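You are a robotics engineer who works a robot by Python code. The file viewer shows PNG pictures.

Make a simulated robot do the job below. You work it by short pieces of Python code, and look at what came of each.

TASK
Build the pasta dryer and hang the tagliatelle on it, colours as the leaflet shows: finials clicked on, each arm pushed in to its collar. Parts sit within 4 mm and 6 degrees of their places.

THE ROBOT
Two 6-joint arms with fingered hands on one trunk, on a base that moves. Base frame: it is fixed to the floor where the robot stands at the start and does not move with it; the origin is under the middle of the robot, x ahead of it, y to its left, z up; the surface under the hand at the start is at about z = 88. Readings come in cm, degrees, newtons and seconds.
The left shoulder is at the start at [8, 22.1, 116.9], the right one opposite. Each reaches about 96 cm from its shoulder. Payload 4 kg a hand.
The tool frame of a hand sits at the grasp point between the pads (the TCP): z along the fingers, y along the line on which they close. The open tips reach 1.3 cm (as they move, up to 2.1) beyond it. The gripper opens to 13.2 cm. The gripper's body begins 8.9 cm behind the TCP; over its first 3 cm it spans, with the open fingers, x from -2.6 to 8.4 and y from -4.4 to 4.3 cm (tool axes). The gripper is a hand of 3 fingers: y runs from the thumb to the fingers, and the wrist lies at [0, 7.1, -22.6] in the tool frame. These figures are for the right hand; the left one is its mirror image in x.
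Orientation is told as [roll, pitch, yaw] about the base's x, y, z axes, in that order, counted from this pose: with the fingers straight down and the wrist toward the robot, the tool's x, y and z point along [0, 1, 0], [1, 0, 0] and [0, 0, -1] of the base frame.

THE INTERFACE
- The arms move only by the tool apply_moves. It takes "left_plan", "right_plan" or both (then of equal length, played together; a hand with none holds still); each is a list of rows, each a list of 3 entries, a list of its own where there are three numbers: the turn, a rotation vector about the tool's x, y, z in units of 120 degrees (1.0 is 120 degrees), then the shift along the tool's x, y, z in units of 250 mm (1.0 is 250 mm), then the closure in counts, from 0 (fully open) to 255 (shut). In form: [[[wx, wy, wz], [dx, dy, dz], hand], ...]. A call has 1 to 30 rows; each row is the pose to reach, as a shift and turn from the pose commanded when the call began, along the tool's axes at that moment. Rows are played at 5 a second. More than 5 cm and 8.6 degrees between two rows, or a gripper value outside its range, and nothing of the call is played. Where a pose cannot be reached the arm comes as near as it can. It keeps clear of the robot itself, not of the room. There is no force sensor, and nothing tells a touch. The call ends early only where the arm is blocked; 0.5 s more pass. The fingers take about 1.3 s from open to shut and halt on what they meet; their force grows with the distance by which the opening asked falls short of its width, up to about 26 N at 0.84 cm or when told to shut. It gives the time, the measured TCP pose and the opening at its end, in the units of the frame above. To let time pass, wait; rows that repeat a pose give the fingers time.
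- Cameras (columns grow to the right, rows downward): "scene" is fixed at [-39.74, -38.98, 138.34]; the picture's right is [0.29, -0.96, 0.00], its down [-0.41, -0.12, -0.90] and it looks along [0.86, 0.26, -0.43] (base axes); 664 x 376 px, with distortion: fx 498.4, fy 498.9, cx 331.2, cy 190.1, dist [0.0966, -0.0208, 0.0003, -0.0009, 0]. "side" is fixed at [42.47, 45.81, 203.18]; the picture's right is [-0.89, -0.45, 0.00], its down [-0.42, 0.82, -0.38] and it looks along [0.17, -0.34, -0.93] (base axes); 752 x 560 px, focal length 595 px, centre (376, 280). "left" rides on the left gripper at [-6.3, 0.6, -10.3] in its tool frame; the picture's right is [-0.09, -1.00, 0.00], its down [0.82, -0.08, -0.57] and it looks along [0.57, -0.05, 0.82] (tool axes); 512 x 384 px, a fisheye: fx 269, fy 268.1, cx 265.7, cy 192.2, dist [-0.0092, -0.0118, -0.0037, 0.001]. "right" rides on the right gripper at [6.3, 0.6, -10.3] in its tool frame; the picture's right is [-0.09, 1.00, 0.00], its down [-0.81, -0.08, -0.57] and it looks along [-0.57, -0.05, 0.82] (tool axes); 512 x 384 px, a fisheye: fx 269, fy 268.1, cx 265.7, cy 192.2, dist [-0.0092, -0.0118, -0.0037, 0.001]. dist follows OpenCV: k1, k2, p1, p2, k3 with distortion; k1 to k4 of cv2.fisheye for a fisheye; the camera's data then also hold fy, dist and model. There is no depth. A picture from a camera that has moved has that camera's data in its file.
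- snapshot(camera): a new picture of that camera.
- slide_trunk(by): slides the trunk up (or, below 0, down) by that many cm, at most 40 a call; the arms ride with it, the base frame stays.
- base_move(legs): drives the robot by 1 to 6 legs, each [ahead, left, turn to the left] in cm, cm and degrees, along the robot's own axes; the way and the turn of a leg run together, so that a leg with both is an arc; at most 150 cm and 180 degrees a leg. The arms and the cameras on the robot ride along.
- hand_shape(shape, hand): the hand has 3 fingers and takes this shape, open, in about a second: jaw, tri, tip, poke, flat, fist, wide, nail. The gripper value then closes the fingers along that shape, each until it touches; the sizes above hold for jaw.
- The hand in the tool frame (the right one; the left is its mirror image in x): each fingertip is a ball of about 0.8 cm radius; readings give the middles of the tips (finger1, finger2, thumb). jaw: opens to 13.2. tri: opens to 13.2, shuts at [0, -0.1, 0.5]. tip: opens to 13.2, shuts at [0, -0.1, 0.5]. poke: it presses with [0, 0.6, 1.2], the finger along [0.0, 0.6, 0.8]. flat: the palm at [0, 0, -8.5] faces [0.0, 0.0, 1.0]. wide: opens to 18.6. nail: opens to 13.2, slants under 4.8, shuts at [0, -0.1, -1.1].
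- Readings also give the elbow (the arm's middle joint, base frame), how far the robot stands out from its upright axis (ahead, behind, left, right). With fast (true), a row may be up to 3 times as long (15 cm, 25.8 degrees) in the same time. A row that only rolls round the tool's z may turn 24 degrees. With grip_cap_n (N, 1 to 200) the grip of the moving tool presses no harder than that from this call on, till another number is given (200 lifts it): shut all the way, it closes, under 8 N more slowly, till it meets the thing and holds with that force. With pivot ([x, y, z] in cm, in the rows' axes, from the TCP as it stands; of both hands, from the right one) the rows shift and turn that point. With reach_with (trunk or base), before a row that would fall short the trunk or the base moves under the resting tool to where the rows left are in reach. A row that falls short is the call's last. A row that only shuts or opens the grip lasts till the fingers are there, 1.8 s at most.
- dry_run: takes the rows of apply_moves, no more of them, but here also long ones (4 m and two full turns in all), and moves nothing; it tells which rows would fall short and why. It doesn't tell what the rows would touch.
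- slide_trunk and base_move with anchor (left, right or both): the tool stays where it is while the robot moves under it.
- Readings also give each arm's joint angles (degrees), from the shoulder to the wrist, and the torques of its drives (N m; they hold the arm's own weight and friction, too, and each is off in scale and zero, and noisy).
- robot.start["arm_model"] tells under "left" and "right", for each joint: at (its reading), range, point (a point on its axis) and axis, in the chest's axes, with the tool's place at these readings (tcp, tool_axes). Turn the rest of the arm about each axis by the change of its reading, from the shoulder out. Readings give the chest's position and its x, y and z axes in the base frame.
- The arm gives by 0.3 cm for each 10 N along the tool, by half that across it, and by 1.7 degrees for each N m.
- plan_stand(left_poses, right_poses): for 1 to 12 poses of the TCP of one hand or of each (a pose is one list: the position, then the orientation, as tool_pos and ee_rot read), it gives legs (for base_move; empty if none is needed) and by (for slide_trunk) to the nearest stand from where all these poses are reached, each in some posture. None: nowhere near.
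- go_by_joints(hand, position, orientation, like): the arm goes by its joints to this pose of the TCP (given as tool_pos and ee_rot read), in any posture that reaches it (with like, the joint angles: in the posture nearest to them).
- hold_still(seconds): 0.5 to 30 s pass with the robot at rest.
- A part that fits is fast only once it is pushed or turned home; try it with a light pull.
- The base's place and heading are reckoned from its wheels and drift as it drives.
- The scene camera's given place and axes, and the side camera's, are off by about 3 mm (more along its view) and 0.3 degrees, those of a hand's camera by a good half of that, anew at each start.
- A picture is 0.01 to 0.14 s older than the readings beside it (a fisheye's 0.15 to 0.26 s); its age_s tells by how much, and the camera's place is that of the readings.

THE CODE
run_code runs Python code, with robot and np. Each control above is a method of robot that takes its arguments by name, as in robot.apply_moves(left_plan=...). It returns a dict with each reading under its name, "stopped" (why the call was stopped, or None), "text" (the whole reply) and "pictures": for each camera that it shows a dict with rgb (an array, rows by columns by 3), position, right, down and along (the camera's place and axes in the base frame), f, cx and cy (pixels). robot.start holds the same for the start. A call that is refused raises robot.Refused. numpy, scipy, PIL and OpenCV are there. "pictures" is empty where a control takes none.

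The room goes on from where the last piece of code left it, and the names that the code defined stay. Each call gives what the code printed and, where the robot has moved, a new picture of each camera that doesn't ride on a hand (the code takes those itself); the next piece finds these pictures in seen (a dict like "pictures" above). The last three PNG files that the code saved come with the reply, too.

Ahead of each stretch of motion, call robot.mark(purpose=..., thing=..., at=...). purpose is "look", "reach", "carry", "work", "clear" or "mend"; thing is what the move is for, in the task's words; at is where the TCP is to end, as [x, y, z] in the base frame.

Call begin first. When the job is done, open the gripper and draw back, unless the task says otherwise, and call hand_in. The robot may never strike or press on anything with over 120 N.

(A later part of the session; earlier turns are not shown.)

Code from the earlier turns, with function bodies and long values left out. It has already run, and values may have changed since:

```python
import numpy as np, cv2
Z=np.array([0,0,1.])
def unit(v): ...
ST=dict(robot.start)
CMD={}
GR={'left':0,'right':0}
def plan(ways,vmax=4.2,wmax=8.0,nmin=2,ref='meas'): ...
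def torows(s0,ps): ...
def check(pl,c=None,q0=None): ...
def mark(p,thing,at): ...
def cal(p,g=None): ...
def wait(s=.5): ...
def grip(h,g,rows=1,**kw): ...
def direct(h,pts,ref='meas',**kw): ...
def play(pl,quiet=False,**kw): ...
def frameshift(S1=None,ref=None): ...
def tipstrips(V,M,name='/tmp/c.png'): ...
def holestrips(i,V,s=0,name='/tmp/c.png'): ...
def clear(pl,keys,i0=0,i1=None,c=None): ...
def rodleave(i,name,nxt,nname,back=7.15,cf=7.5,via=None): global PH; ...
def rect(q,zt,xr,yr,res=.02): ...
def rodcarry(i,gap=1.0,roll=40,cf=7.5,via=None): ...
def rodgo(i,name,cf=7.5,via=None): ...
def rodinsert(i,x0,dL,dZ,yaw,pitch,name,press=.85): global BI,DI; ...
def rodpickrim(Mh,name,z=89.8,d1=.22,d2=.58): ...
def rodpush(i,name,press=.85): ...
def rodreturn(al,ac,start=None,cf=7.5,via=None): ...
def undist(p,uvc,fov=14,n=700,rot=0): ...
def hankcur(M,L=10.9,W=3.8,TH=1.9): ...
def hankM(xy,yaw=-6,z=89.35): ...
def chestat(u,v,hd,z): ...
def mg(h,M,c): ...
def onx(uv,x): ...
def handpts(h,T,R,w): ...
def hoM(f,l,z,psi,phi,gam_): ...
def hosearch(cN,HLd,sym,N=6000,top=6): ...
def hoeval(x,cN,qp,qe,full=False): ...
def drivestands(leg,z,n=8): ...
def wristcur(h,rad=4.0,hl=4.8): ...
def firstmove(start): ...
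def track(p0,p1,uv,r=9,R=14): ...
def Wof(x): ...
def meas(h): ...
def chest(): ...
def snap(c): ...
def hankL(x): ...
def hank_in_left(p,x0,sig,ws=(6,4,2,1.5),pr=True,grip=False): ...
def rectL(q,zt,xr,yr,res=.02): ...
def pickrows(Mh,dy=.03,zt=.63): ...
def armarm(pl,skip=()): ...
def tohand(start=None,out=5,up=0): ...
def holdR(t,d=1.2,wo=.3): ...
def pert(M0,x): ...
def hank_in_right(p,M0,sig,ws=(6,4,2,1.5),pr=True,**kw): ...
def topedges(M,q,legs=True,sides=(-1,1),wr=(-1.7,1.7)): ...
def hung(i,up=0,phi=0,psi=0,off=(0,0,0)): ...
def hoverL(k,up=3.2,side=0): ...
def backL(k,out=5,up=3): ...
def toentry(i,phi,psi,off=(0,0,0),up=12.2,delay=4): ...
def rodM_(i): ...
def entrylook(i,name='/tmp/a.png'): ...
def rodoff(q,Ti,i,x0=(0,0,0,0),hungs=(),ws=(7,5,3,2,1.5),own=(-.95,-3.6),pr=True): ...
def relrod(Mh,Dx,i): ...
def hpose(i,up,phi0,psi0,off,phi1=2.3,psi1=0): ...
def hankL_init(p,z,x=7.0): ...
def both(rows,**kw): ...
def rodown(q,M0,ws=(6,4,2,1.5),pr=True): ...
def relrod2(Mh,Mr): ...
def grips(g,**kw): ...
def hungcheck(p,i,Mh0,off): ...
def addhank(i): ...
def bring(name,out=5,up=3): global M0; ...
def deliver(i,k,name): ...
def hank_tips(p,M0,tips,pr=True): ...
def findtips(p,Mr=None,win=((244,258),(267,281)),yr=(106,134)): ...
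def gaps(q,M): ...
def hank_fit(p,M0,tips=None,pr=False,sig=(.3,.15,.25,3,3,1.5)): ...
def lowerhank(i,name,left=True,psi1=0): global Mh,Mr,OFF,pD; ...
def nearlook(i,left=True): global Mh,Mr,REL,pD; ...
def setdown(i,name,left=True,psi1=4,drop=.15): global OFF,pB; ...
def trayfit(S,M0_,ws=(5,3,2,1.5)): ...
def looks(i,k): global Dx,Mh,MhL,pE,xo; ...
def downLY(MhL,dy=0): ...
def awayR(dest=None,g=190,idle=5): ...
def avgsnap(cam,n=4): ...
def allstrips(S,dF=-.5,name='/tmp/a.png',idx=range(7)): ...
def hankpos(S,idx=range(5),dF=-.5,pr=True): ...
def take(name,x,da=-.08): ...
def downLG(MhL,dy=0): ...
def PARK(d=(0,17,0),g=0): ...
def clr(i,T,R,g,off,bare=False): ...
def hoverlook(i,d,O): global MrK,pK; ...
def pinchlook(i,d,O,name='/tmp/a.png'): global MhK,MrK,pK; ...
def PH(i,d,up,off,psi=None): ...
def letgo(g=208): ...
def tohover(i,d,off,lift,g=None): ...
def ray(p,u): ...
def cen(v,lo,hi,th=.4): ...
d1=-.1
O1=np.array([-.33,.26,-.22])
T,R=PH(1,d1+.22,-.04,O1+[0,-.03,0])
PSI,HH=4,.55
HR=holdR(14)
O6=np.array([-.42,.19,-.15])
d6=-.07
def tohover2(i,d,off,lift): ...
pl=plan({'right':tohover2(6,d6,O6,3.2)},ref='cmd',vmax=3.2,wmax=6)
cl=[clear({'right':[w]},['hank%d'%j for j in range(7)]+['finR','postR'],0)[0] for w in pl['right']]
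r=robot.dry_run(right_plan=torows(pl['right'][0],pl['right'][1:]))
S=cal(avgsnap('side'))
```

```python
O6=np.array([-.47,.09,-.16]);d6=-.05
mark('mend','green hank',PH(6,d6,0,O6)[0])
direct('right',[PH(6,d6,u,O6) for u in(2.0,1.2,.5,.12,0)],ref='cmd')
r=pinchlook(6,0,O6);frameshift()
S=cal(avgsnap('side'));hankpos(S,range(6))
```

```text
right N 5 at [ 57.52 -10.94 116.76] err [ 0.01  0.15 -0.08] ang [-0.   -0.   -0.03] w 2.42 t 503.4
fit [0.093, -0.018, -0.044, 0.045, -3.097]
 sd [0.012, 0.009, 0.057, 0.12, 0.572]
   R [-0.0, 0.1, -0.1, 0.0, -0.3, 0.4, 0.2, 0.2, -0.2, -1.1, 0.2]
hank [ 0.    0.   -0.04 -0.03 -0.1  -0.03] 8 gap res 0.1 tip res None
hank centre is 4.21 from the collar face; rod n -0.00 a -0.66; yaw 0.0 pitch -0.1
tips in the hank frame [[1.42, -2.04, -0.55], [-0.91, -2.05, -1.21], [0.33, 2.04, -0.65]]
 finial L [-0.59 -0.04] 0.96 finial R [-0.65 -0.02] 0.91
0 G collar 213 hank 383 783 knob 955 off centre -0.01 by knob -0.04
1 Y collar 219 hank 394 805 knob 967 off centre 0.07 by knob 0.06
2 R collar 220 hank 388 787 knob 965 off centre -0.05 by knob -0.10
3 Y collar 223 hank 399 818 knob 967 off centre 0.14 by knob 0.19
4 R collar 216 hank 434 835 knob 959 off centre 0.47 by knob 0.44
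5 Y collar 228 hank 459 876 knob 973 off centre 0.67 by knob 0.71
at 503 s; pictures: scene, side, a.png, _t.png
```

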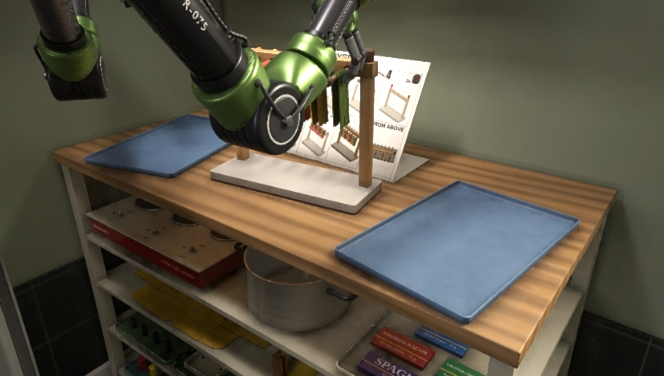

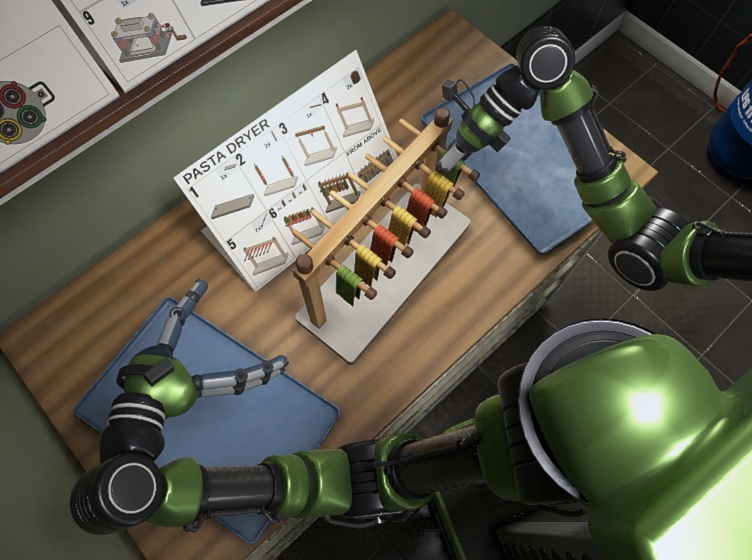

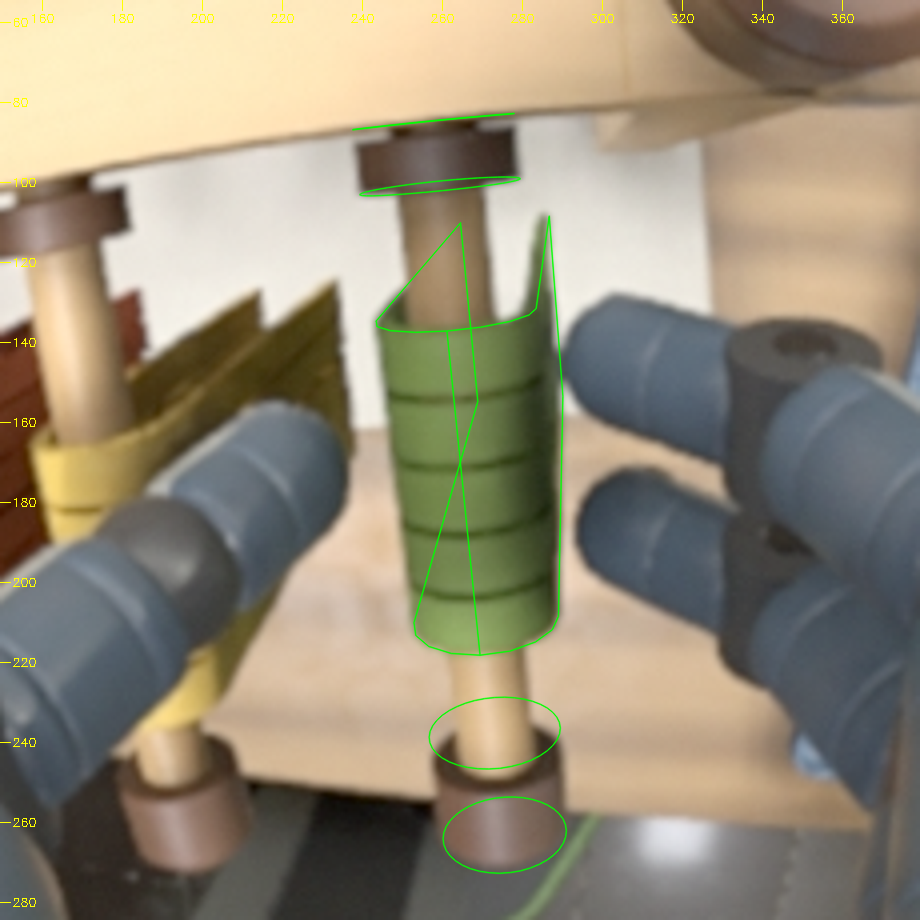

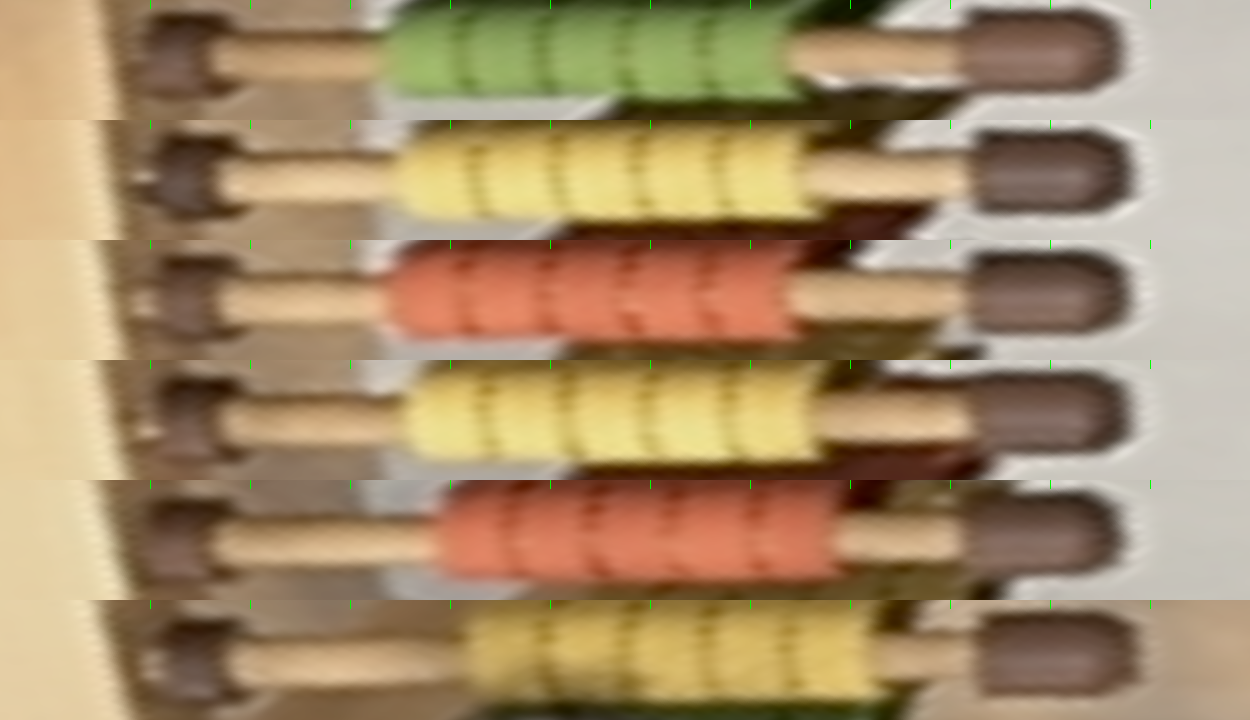

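```python
def quick(i,d,O,s,name,nxt,lat=0):
    # s: slide toward the collar (cm); nxt: function giving the way on from the release pose
    O=np.array(O)+[0,lat,0];P0=CMD['right'];rows=[]
    if lat: P0=PH(i,d,0,O);rows.append(P0+(213,))
    E=PH(i,d-s,.0,O)
    rows+=[P0+(255,),PH(i,d-s*.35,.27,O)+(255,),PH(i,d-s*.95,.25,O)+(255,),E+(255,),E+(206,)]
    keep=CMD['right'],GR['right'];CMD['right']=E;GR['right']=206
    way=nxt();pl=plan({'right':way},ref='cmd',vmax=2.6,wmax=6);check(pl)
    cl=[clear({'right':[w]},['hank%d'%j for j in range(7)]+['finR','postR','finL','beam'],0)[0] for w in pl['right']];print(cl)
    CMD['right'],GR['right']=keep
    assert min(cl[4:])>.55
    mark('mend',name,E[0]);t0=ST['clock']
    play({'right':[keep[0]+(keep[1],)]+rows+pl['right'][1:]},grip_cap_n=3);wait()
def setpinch(psi,hh,tilt):
    global PSI,HH,HR
    PSI,HH,HR=psi,hh,holdR(tilt)
O5=np.array([-.47,.22,-.15]);d5=.95
def nx():
    setpinch(0,.68,14.5);return tohover(5,d5,O5,3.0)
quick(6,d6,O6,-.15,'green hank',nx)
xr=hoverlook(5,d5,O5);frameshift()
S=cal(avgsnap('side'));hankpos(S,range(5))
```

```text
right N 6 margin 3 maxdq 4 min|q6| 109 qend [ -30.   32.    0.  104.   44. -112.  110.] {'postR': (2.6, 0, 0), 'beam': (2.4, 0, 0), 'finR': (2.7, 2, 0), 'rod3': (4.9, 6, 5), 'rod4': (1.0, 6, 2), 'rod5': (0.0, 0, 5), 'rod6': (0.2, 0, 1), 'hank3': (5.1, 6, 5), 'hank4': (1.2, 6, 2), 'hank5': (0.3, 0, 5), 'hank6': (0.2, 0, 1)}
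 arm-arm 32.1 6
[0.2, 0.2, 0.2, 0.8, 0.8, 1.2, 0.7]
right N 11 at [ 57.37  -6.16 119.32] err [ 0.    0.08 -0.11] ang [ 0.04 -0.31 -0.23] w 2.33 t 507.3
fit [-0.139, -0.052, -0.031, 0.325, -0.327]
 sd [0.009, 0.006, 0.055, 0.097, 0.629]
   R [0.1, 0.0, 0.0, -0.1, -0.1, 0.1, 0.1, -0.0, 0.0, None, -0.0]
 finial L [-0.59 -0.04] 0.96 finial R [-0.4  -0.84] 0.34
0 G collar 213 hank 391 790 knob 955 off centre 0.07 by knob 0.03
1 Y collar 220 hank 396 805 knob 967 off centre 0.07 by knob 0.06
2 R collar 220 hank 388 788 knob 966 off centre -0.05 by knob -0.10
3 Y collar 223 hank 406 824 knob 967 off centre 0.20 by knob 0.25
4 R collar 216 hank 444 841 knob 959 off centre 0.55 by knob 0.50
at 508 s; pictures: scene, side, a.png, _t.png
```

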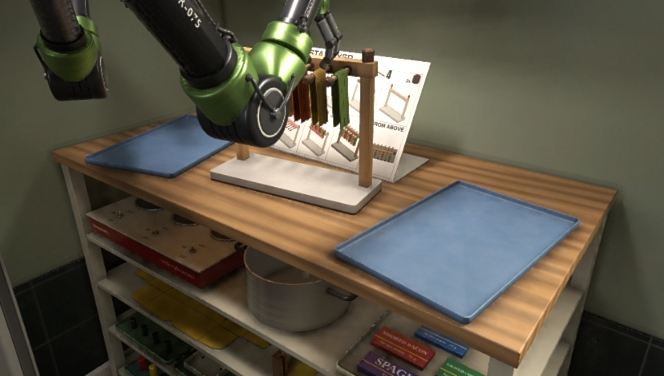

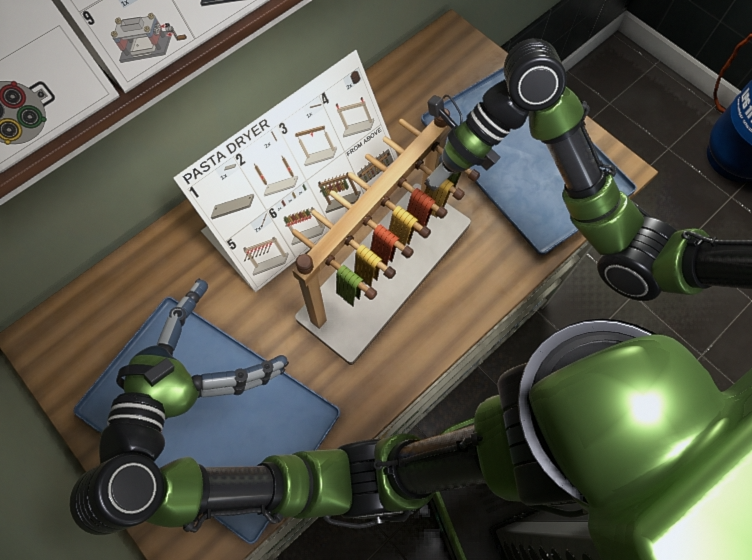

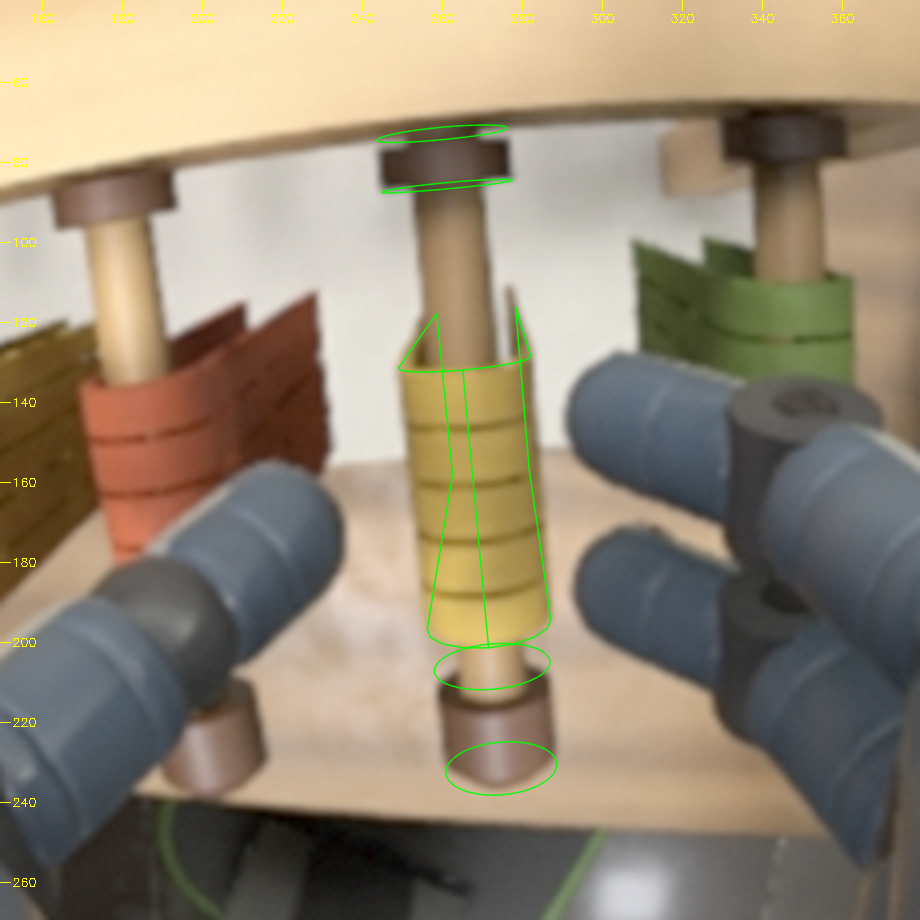

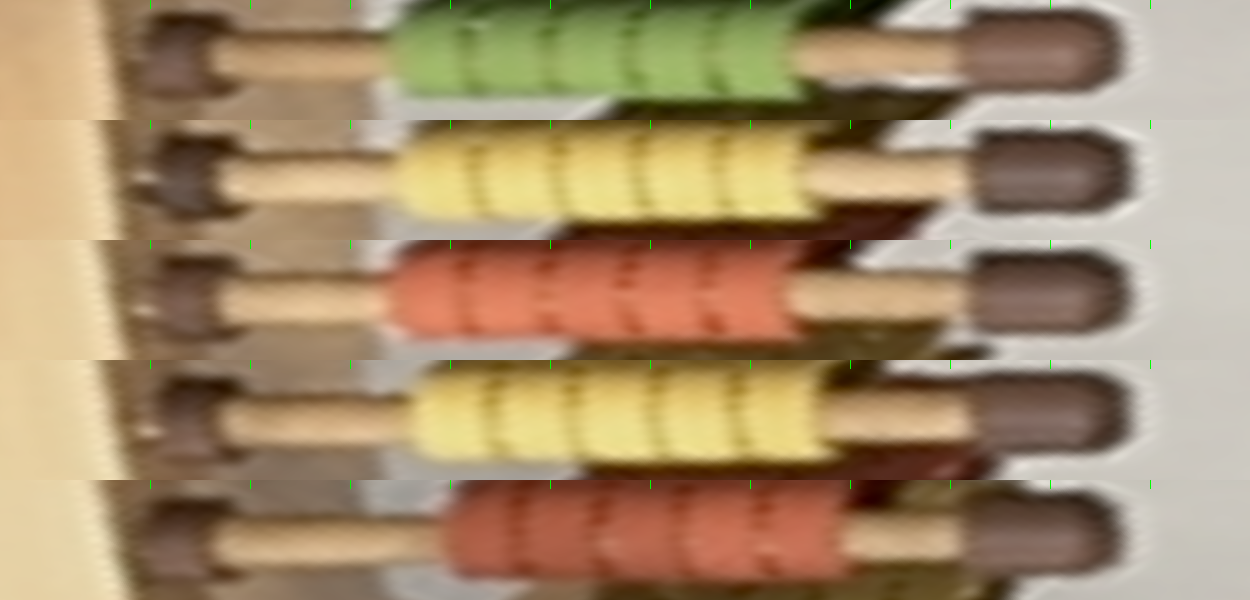

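```python
O5=np.array([-.58,.11,-.21]);d5=.92
mark('mend','yellow hank',PH(5,d5,0,O5)[0])
direct('right',[PH(5,d5,u,O5) for u in(2.0,1.2,.5,.12,0)],ref='cmd')
r=pinchlook(5,.95,O5);frameshift()
S=cal(avgsnap('side'));hankpos(S,range(5))
```

```text
right N 5 at [ 57.41  -6.21 116.81] err [ 0.02  0.14 -0.06] ang [-0.18 -0.37 -0.13] w 2.33 t 509.1
fit [-0.023, -0.009, 0.058, 0.237, -2.53]
 sd [0.008, 0.006, 0.052, 0.088, 0.66]
   R [0.0, 0.1, -0.1, 0.1, -0.9, 0.2, 0.2, 0.1, -0.0, -1.3, 0.2]
hank [ 0.03  0.   -0.02 -0.02 -0.24 -0.05] 8 gap res 0.2 tip res None
hank centre is 5.14 from the collar face; rod n -0.00 a -0.68; yaw 0.0 pitch -0.2
tips in the hank frame [[1.46, -2.13, -0.53], [-0.84, -2.1, -1.02], [0.35, 2.19, -0.68]]
 finial L [-0.61 -0.04] 0.96 finial R [-0.66 -0.06] 0.67
0 G collar 213 hank 393 793 knob 956 off centre 0.09 by knob 0.05
1 Y collar 221 hank 398 809 knob 968 off centre 0.09 by knob 0.09
2 R collar 221 hank 387 788 knob 966 off centre -0.06 by knob -0.10
3 Y collar 223 hank 406 827 knob 967 off centre 0.21 by knob 0.28
4 R collar 217 hank 447 843 knob 960 off centre 0.56 by knob 0.51
at 509 s; pictures: scene, side, a.png, _t.png
```

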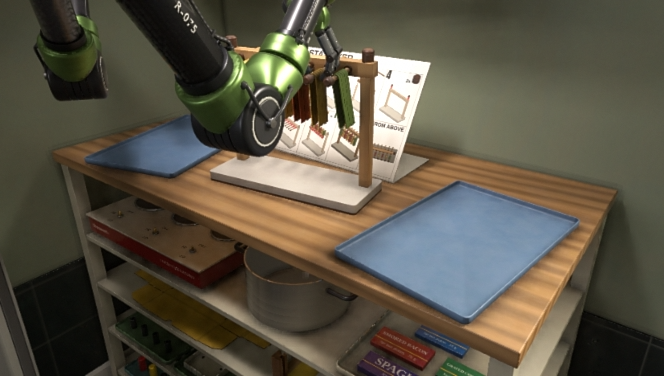

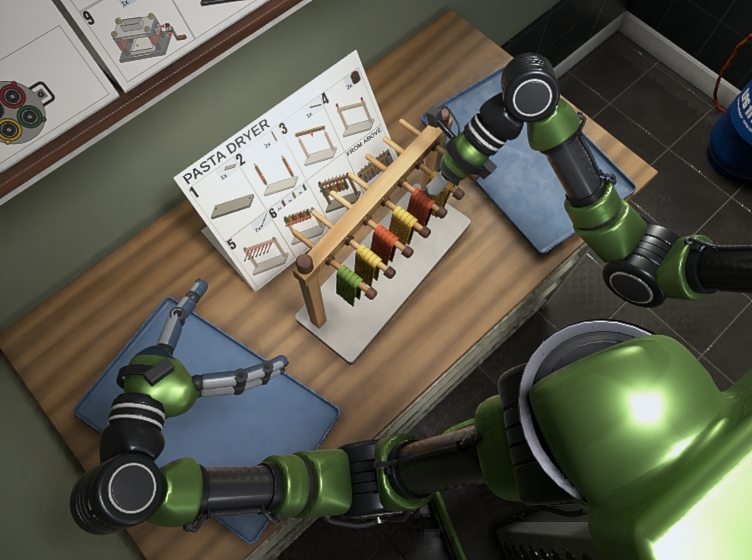

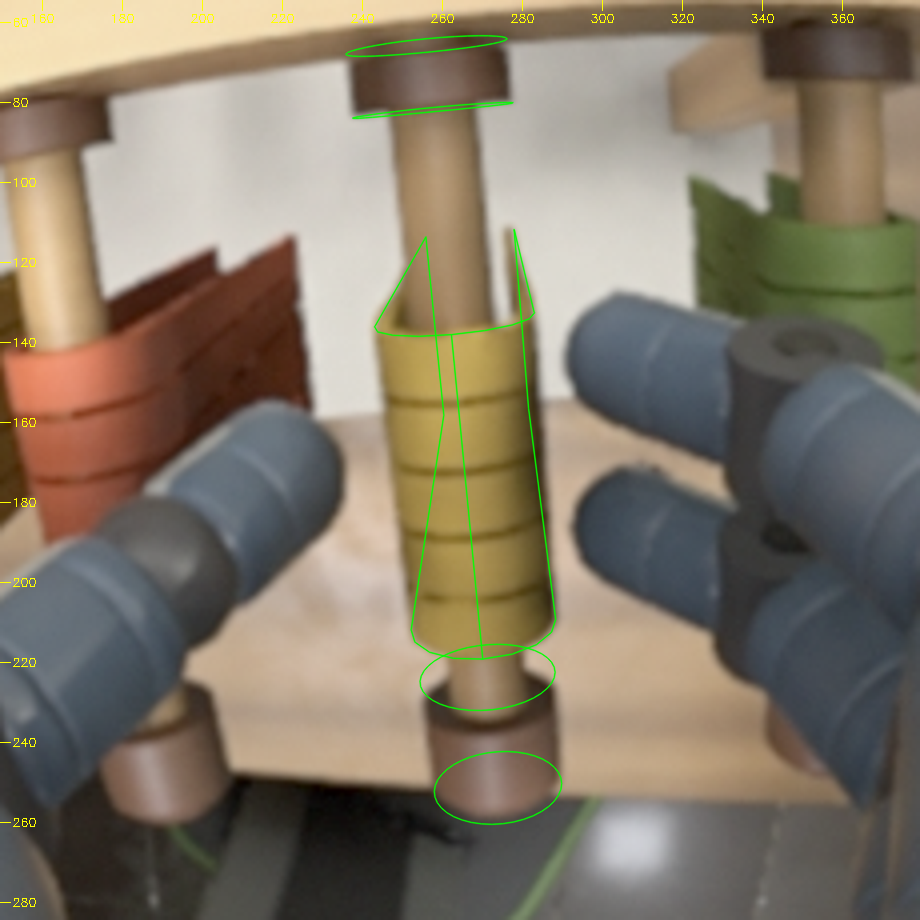

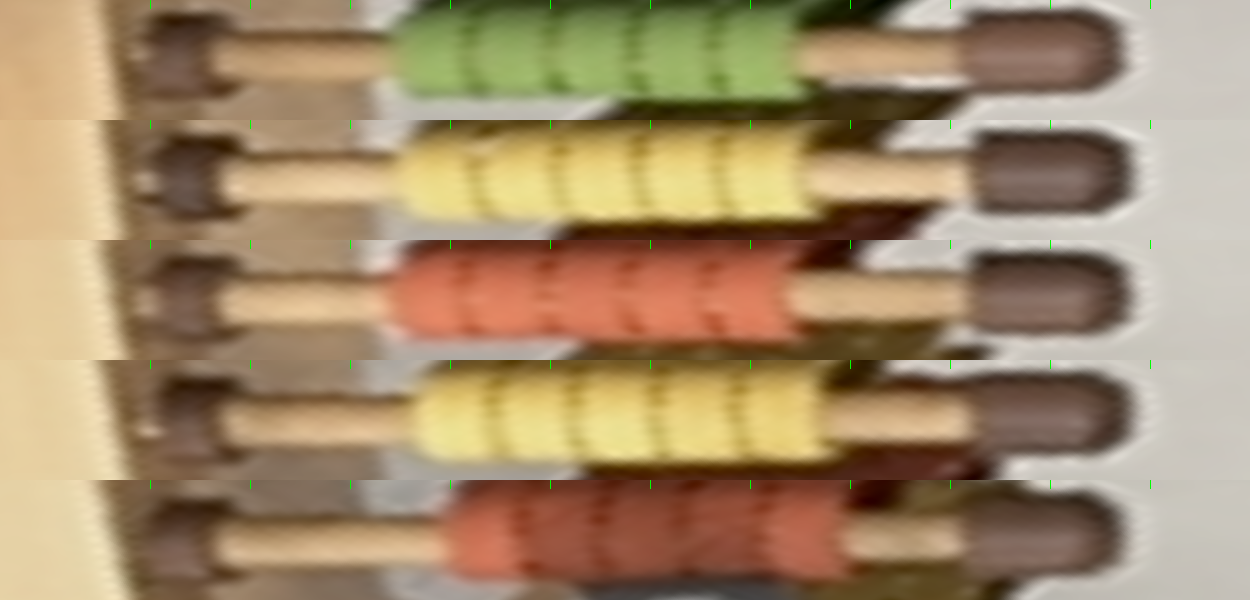

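```python
O4=np.array([-.42,.2,-.1]);d4=.78
def nx():
    setpinch(-.5,.70,13);return tohover(4,d4,O4,2.9)
quick(5,d5,O5+[0,0,.14],1.08,'yellow hank',nx,lat=.02)
xr=hoverlook(4,d4,O4);frameshift()
S=cal(avgsnap('side'));hankpos(S,range(4))
```

```text
right N 5 margin 4 maxdq 4 min|q6| 109 qend [ -36.   34.    0.  102.   41. -110.  113.] {'postR': (4.4, 0, 33), 'beam': (2.3, 0, 0), 'finR': (4.2, 0, 6), 'rod2': (5.0, 5, 5), 'rod3': (1.1, 5, 2), 'rod4': (-0.1, 0, 5), 'rod5': (0.2, 0, 1), 'rod6': (-0.4, 0, 4), 'hank2': (5.1, 5, 5), 'hank3': (1.3, 5, 2), 'hank4': (0.2, 0, 5), 'hank5': (0.2, 0, 1), 'hank6': (-0.2, 0, 4)}
 arm-arm 29.2 5
[-0.2, 0.2, 0.6, 0.9, 1.3, 0.8]
right N 11 at [ 58.39  -1.59 119.46] err [-0.13  0.2  -0.04] ang [-0.08  0.12  0.17] w 2.42 t 513.1
fit [0.114, -0.089, 0.2, -0.116, 0.965]
 sd [0.01, 0.007, 0.053, 0.122, 0.873]
   R [-0.0, 0.2, -0.1, 0.0, -0.0, 0.1, 0.2, -0.4, 0.5, 0.0, -0.3]
 finial L [-0.59 -0.04] 0.96 finial R [-0.65  0.02] 0.84
0 G collar 213 hank 402 802 knob 955 off centre 0.18 by knob 0.15
1 Y collar 221 hank 395 806 knob 967 off centre 0.07 by knob 0.07
2 R collar 220 hank 387 789 knob 965 off centre -0.04 by knob -0.08
3 Y collar 223 hank 425 835 knob 967 off centre 0.35 by knob 0.36
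at 514 s; pictures: scene, side, a.png, _t.png
```

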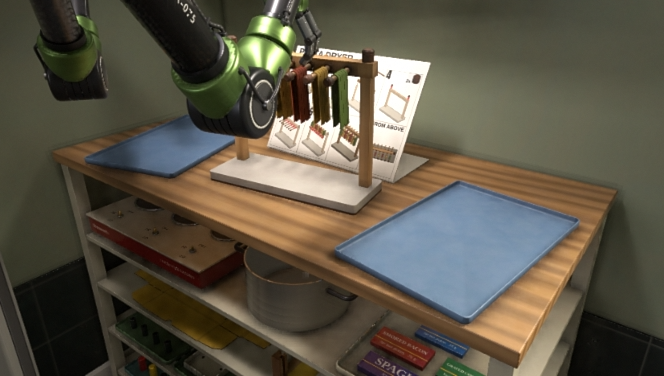

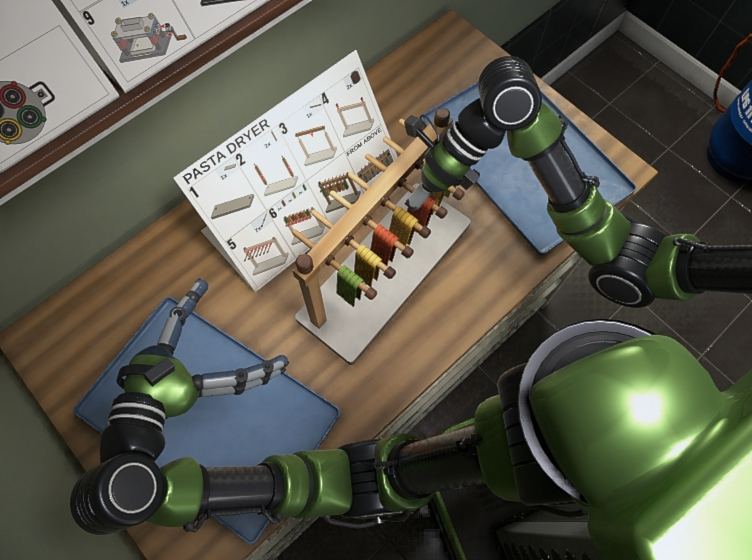

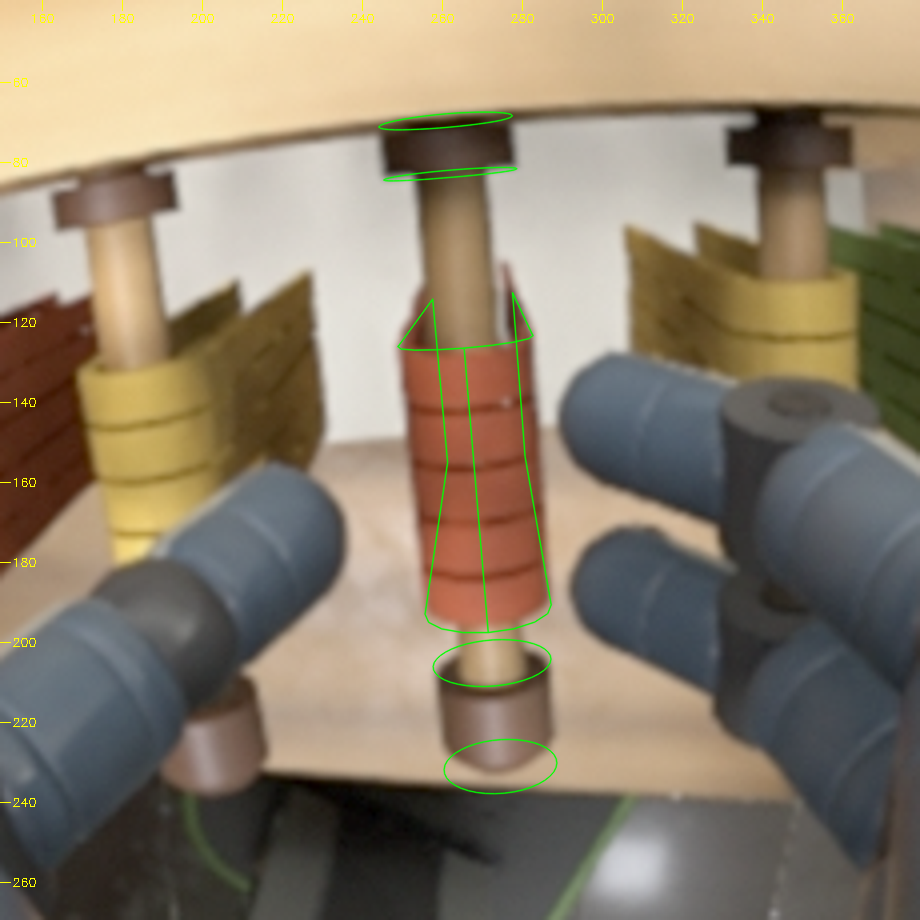

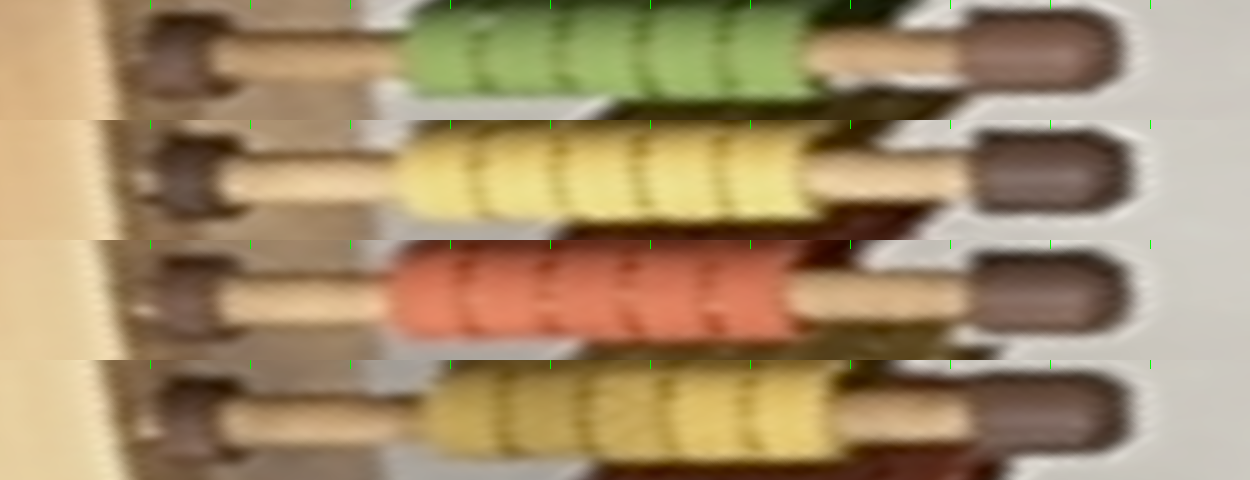

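```python
O4=np.array([-.33,.05,-.1]);d4=.75
mark('mend','red hank',PH(4,d4,0,O4)[0])
direct('right',[PH(4,d4,u,O4) for u in(2.0,1.2,.5,.12,0)],ref='cmd')
r=pinchlook(4,.85,O4);frameshift()
S=cal(avgsnap('side'));hankpos(S,range(4))
```

```text
right N 5 at [ 58.72  -1.95 117.03] err [-0.01  0.06  0.02] ang [-0.08  0.12  0.17] w 2.41 t 514.8
fit [-0.102, 0.158, -0.144, -0.061, -1.599]
 sd [0.01, 0.006, 0.058, 0.098, 0.669]
   R [-0.0, 0.1, 0.2, -0.1, 0.3, -0.1, -0.2, 0.1, -0.0, None, 0.1]
hank [-0.01 -0.    0.07 -0.01 -2.57 -0.08] 8 gap res 0.1 tip res None
hank centre is 5.05 from the collar face; rod n 0.00 a -0.77; yaw 0.1 pitch -2.6
tips in the hank frame [[1.77, -2.15, -0.49], [-0.66, -2.27, -0.84], [0.49, 2.03, -0.51]]
 finial L [-0.61 -0.04] 0.96 finial R [-0.65  0.  ] 0.85
0 G collar 213 hank 404 808 knob 956 off centre 0.21 by knob 0.20
1 Y collar 221 hank 400 807 knob 968 off centre 0.09 by knob 0.07
2 R collar 221 hank 388 789 knob 966 off centre -0.05 by knob -0.09
3 Y collar 223 hank 433 837 knob 967 off centre 0.40 by knob 0.38
at 516 s; pictures: scene, side, a.png, _t.png
```

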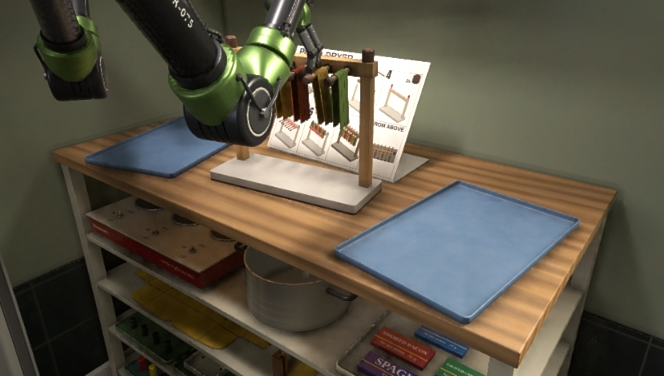

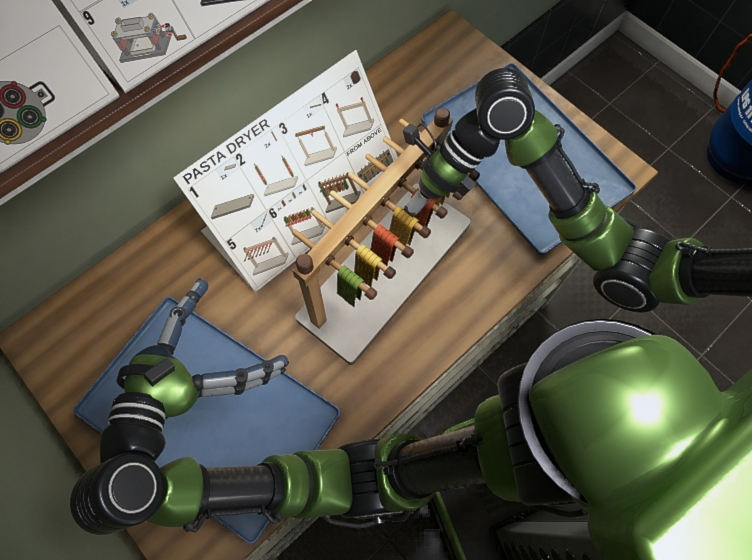

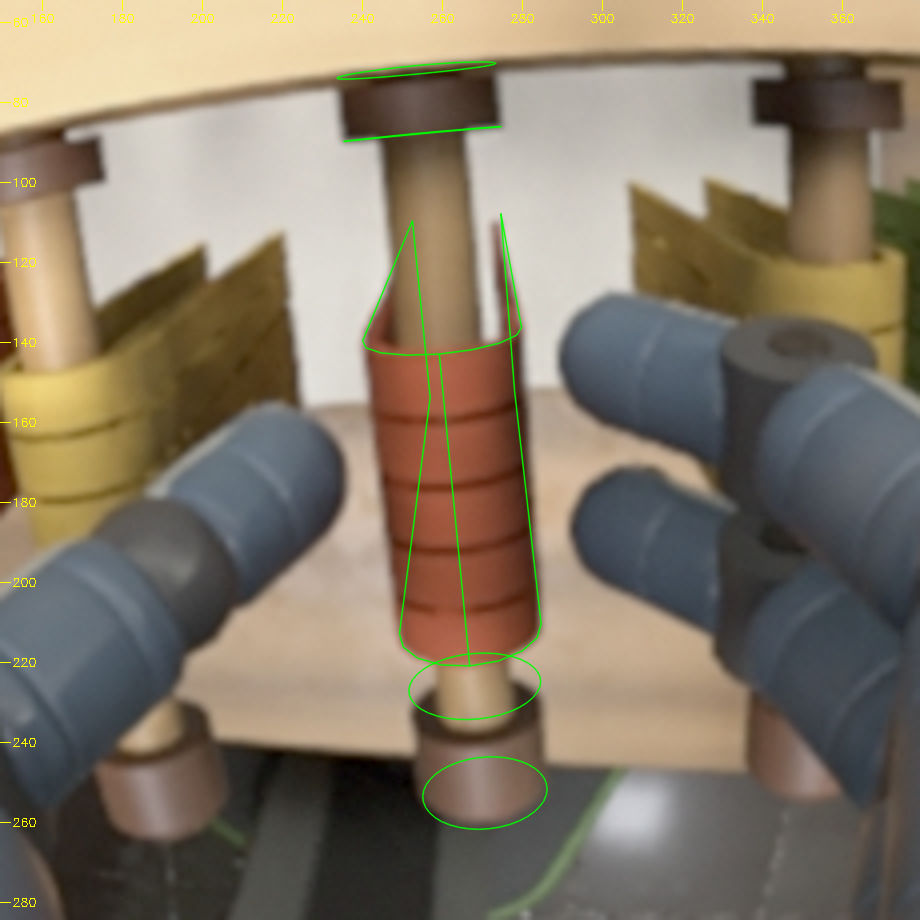

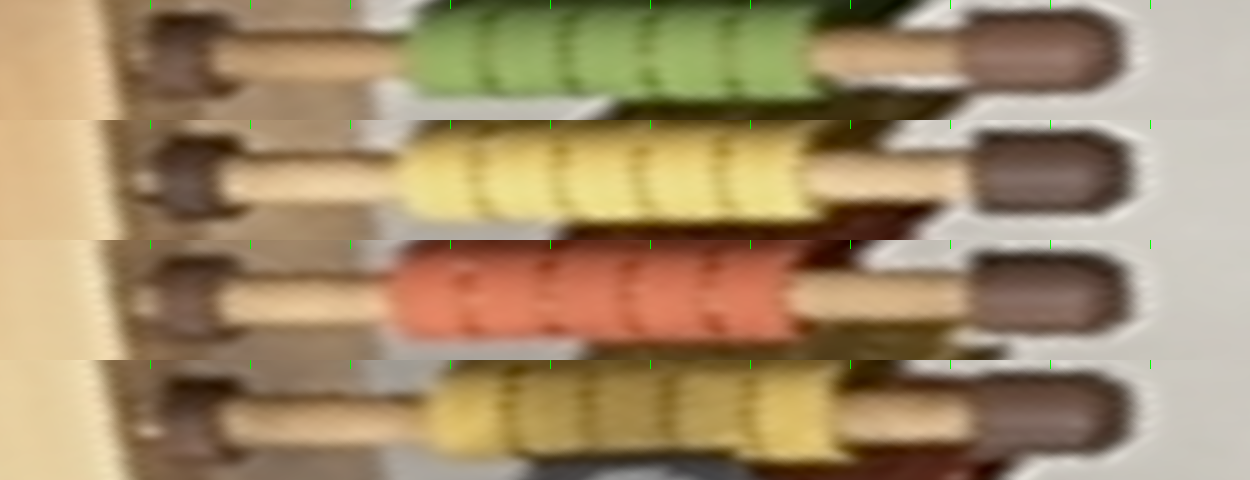

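```python
O3=np.array([-.42,.22,-.1]);d3=.65
def nx():
    setpinch(-.5,.70,13);return tohover(3,d3,O3,2.9)
quick(4,d4,O4,.92,'red hank',nx,lat=.13)
xr=hoverlook(3,d3,O3);frameshift()
S=cal(avgsnap('side'));hankpos(S,range(3))
```

```text
right N 5 margin 6 maxdq 3 min|q6| 107 qend [ -41.   35.    0.  100.   38. -107.  115.] {'beam': (2.0, 0, 0), 'rod1': (4.9, 5, 5), 'rod2': (1.0, 5, 2), 'rod3': (-0.1, 0, 5), 'rod4': (0.2, 1, 0), 'rod5': (-0.3, 0, 4), 'rod6': (3.7, 0, 7), 'hank1': (5.1, 5, 5), 'hank2': (1.3, 5, 2), 'hank3': (0.1, 0, 5), 'hank4': (0.2, 1, 0), 'hank5': (-0.1, 0, 4), 'hank6': (3.9, 0, 34)}
 arm-arm 26.2 5
[-0.1, 0.2, 0.6, 1.0, 1.3, 0.8]
right N 11 at [ 59.6    2.84 119.56] err [0.01 0.16 0.05] ang [ 0.15 -0.24  0.07] w 2.49 t 519.4
fit [0.007, 0.007, 0.094, 0.043, -0.352]
 sd [0.012, 0.006, 0.055, 0.096, 0.685]
   R [-0.0, 0.3, -0.2, -0.0, -0.5, 0.4, 0.2, -0.2, 0.1, -0.6, 1.8]
 finial L [-0.59 -0.04] 0.96 finial R [-0.64 -0.  ] 0.93
0 G collar 213 hank 418 817 knob 956 off centre 0.33 by knob 0.29
1 Y collar 220 hank 403 806 knob 967 off centre 0.11 by knob 0.07
2 R collar 220 hank 392 787 knob 965 off centre -0.03 by knob -0.10
at 520 s; pictures: scene, side, a.png, _t.png
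```

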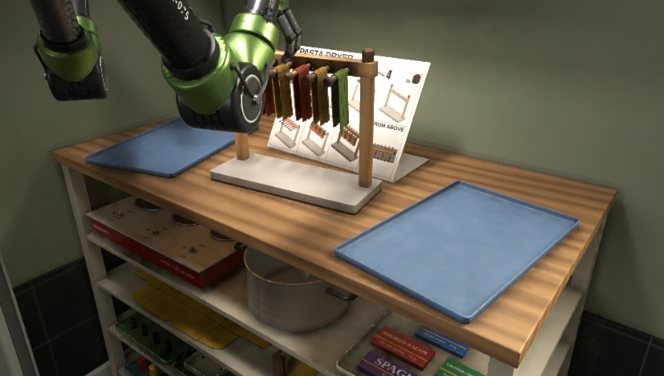

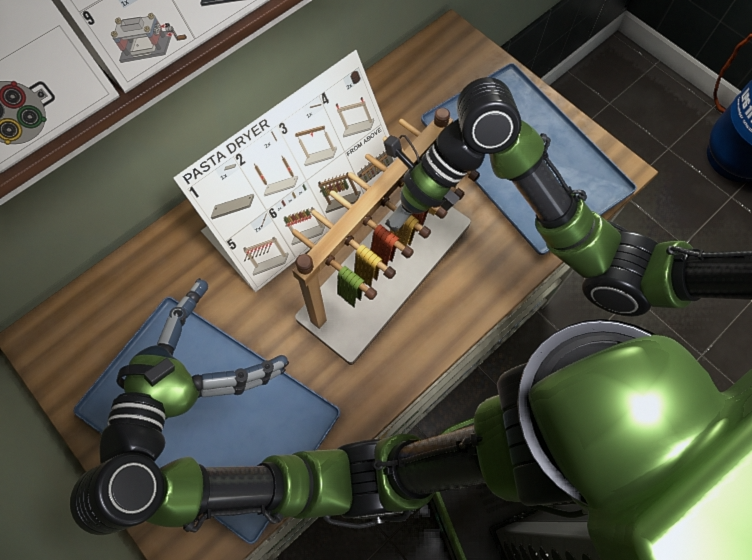

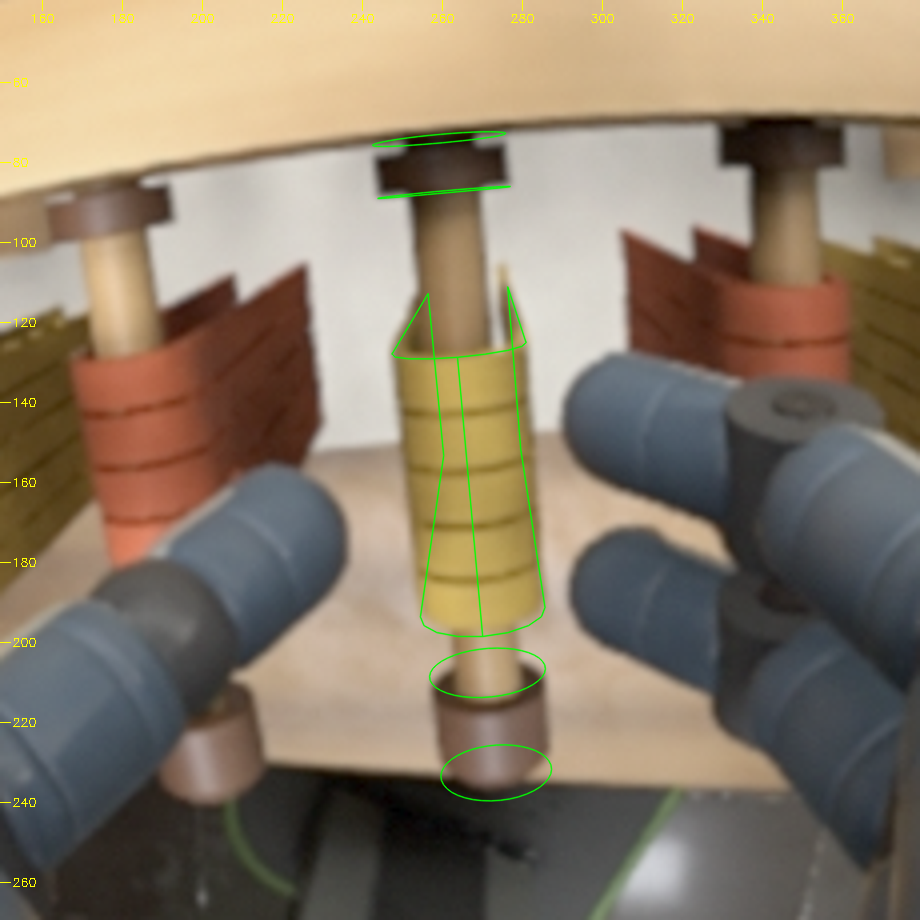

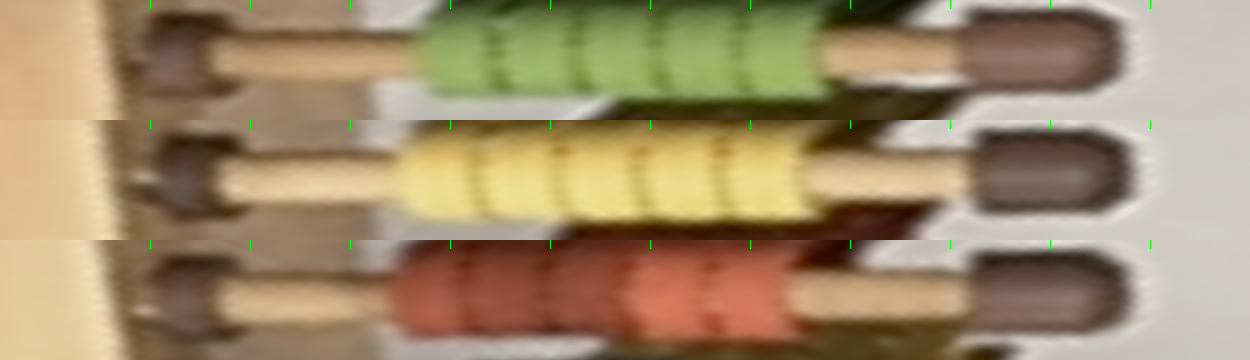

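```python
O3=np.array([-.42,.24,-.08]);d3=.6
mark('mend','yellow hank',PH(3,d3,0,O3)[0])
direct('right',[PH(3,d3,u,O3) for u in(2.0,1.2,.5,.12,0)],ref='cmd')
r=pinchlook(3,.65,O3);frameshift()
S=cal(avgsnap('side'));hankpos(S,range(3))
```

```text
right N 5 at [ 59.55   2.81 117.07] err [-0.22  0.17  0.04] ang [ 0.15 -0.24  0.17] w 2.49 t 521.2
fit [-0.049, 0.032, -0.182, -0.003, -2.071]
 sd [0.01, 0.007, 0.059, 0.11, 0.647]
   R [-0.0, 0.1, -0.1, -0.1, -0.1, -0.0, 0.2, 0.2, -0.1, -1.4, 0.2]
hank [ 0.01 -0.    0.09  0.01 -2.44 -0.05] 8 gap res 0.1 tip res None
hank centre is 4.83 from the collar face; rod n 0.00 a -0.79; yaw 0.0 pitch -2.4
tips in the hank frame [[1.66, -2.19, -0.44], [-0.79, -2.05, -0.77], [0.38, 2.16, -0.49]]
 finial L [-0.59 -0.04] 0.96 finial R [-0.65  0.  ] 0.94
0 G collar 213 hank 417 816 knob 956 off centre 0.32 by knob 0.28
1 Y collar 220 hank 399 808 knob 967 off centre 0.10 by knob 0.09
2 R collar 220 hank 390 788 knob 965 off centre -0.04 by knob -0.09
at 521 s; pictures: scene, side, a.png, _t.png
```

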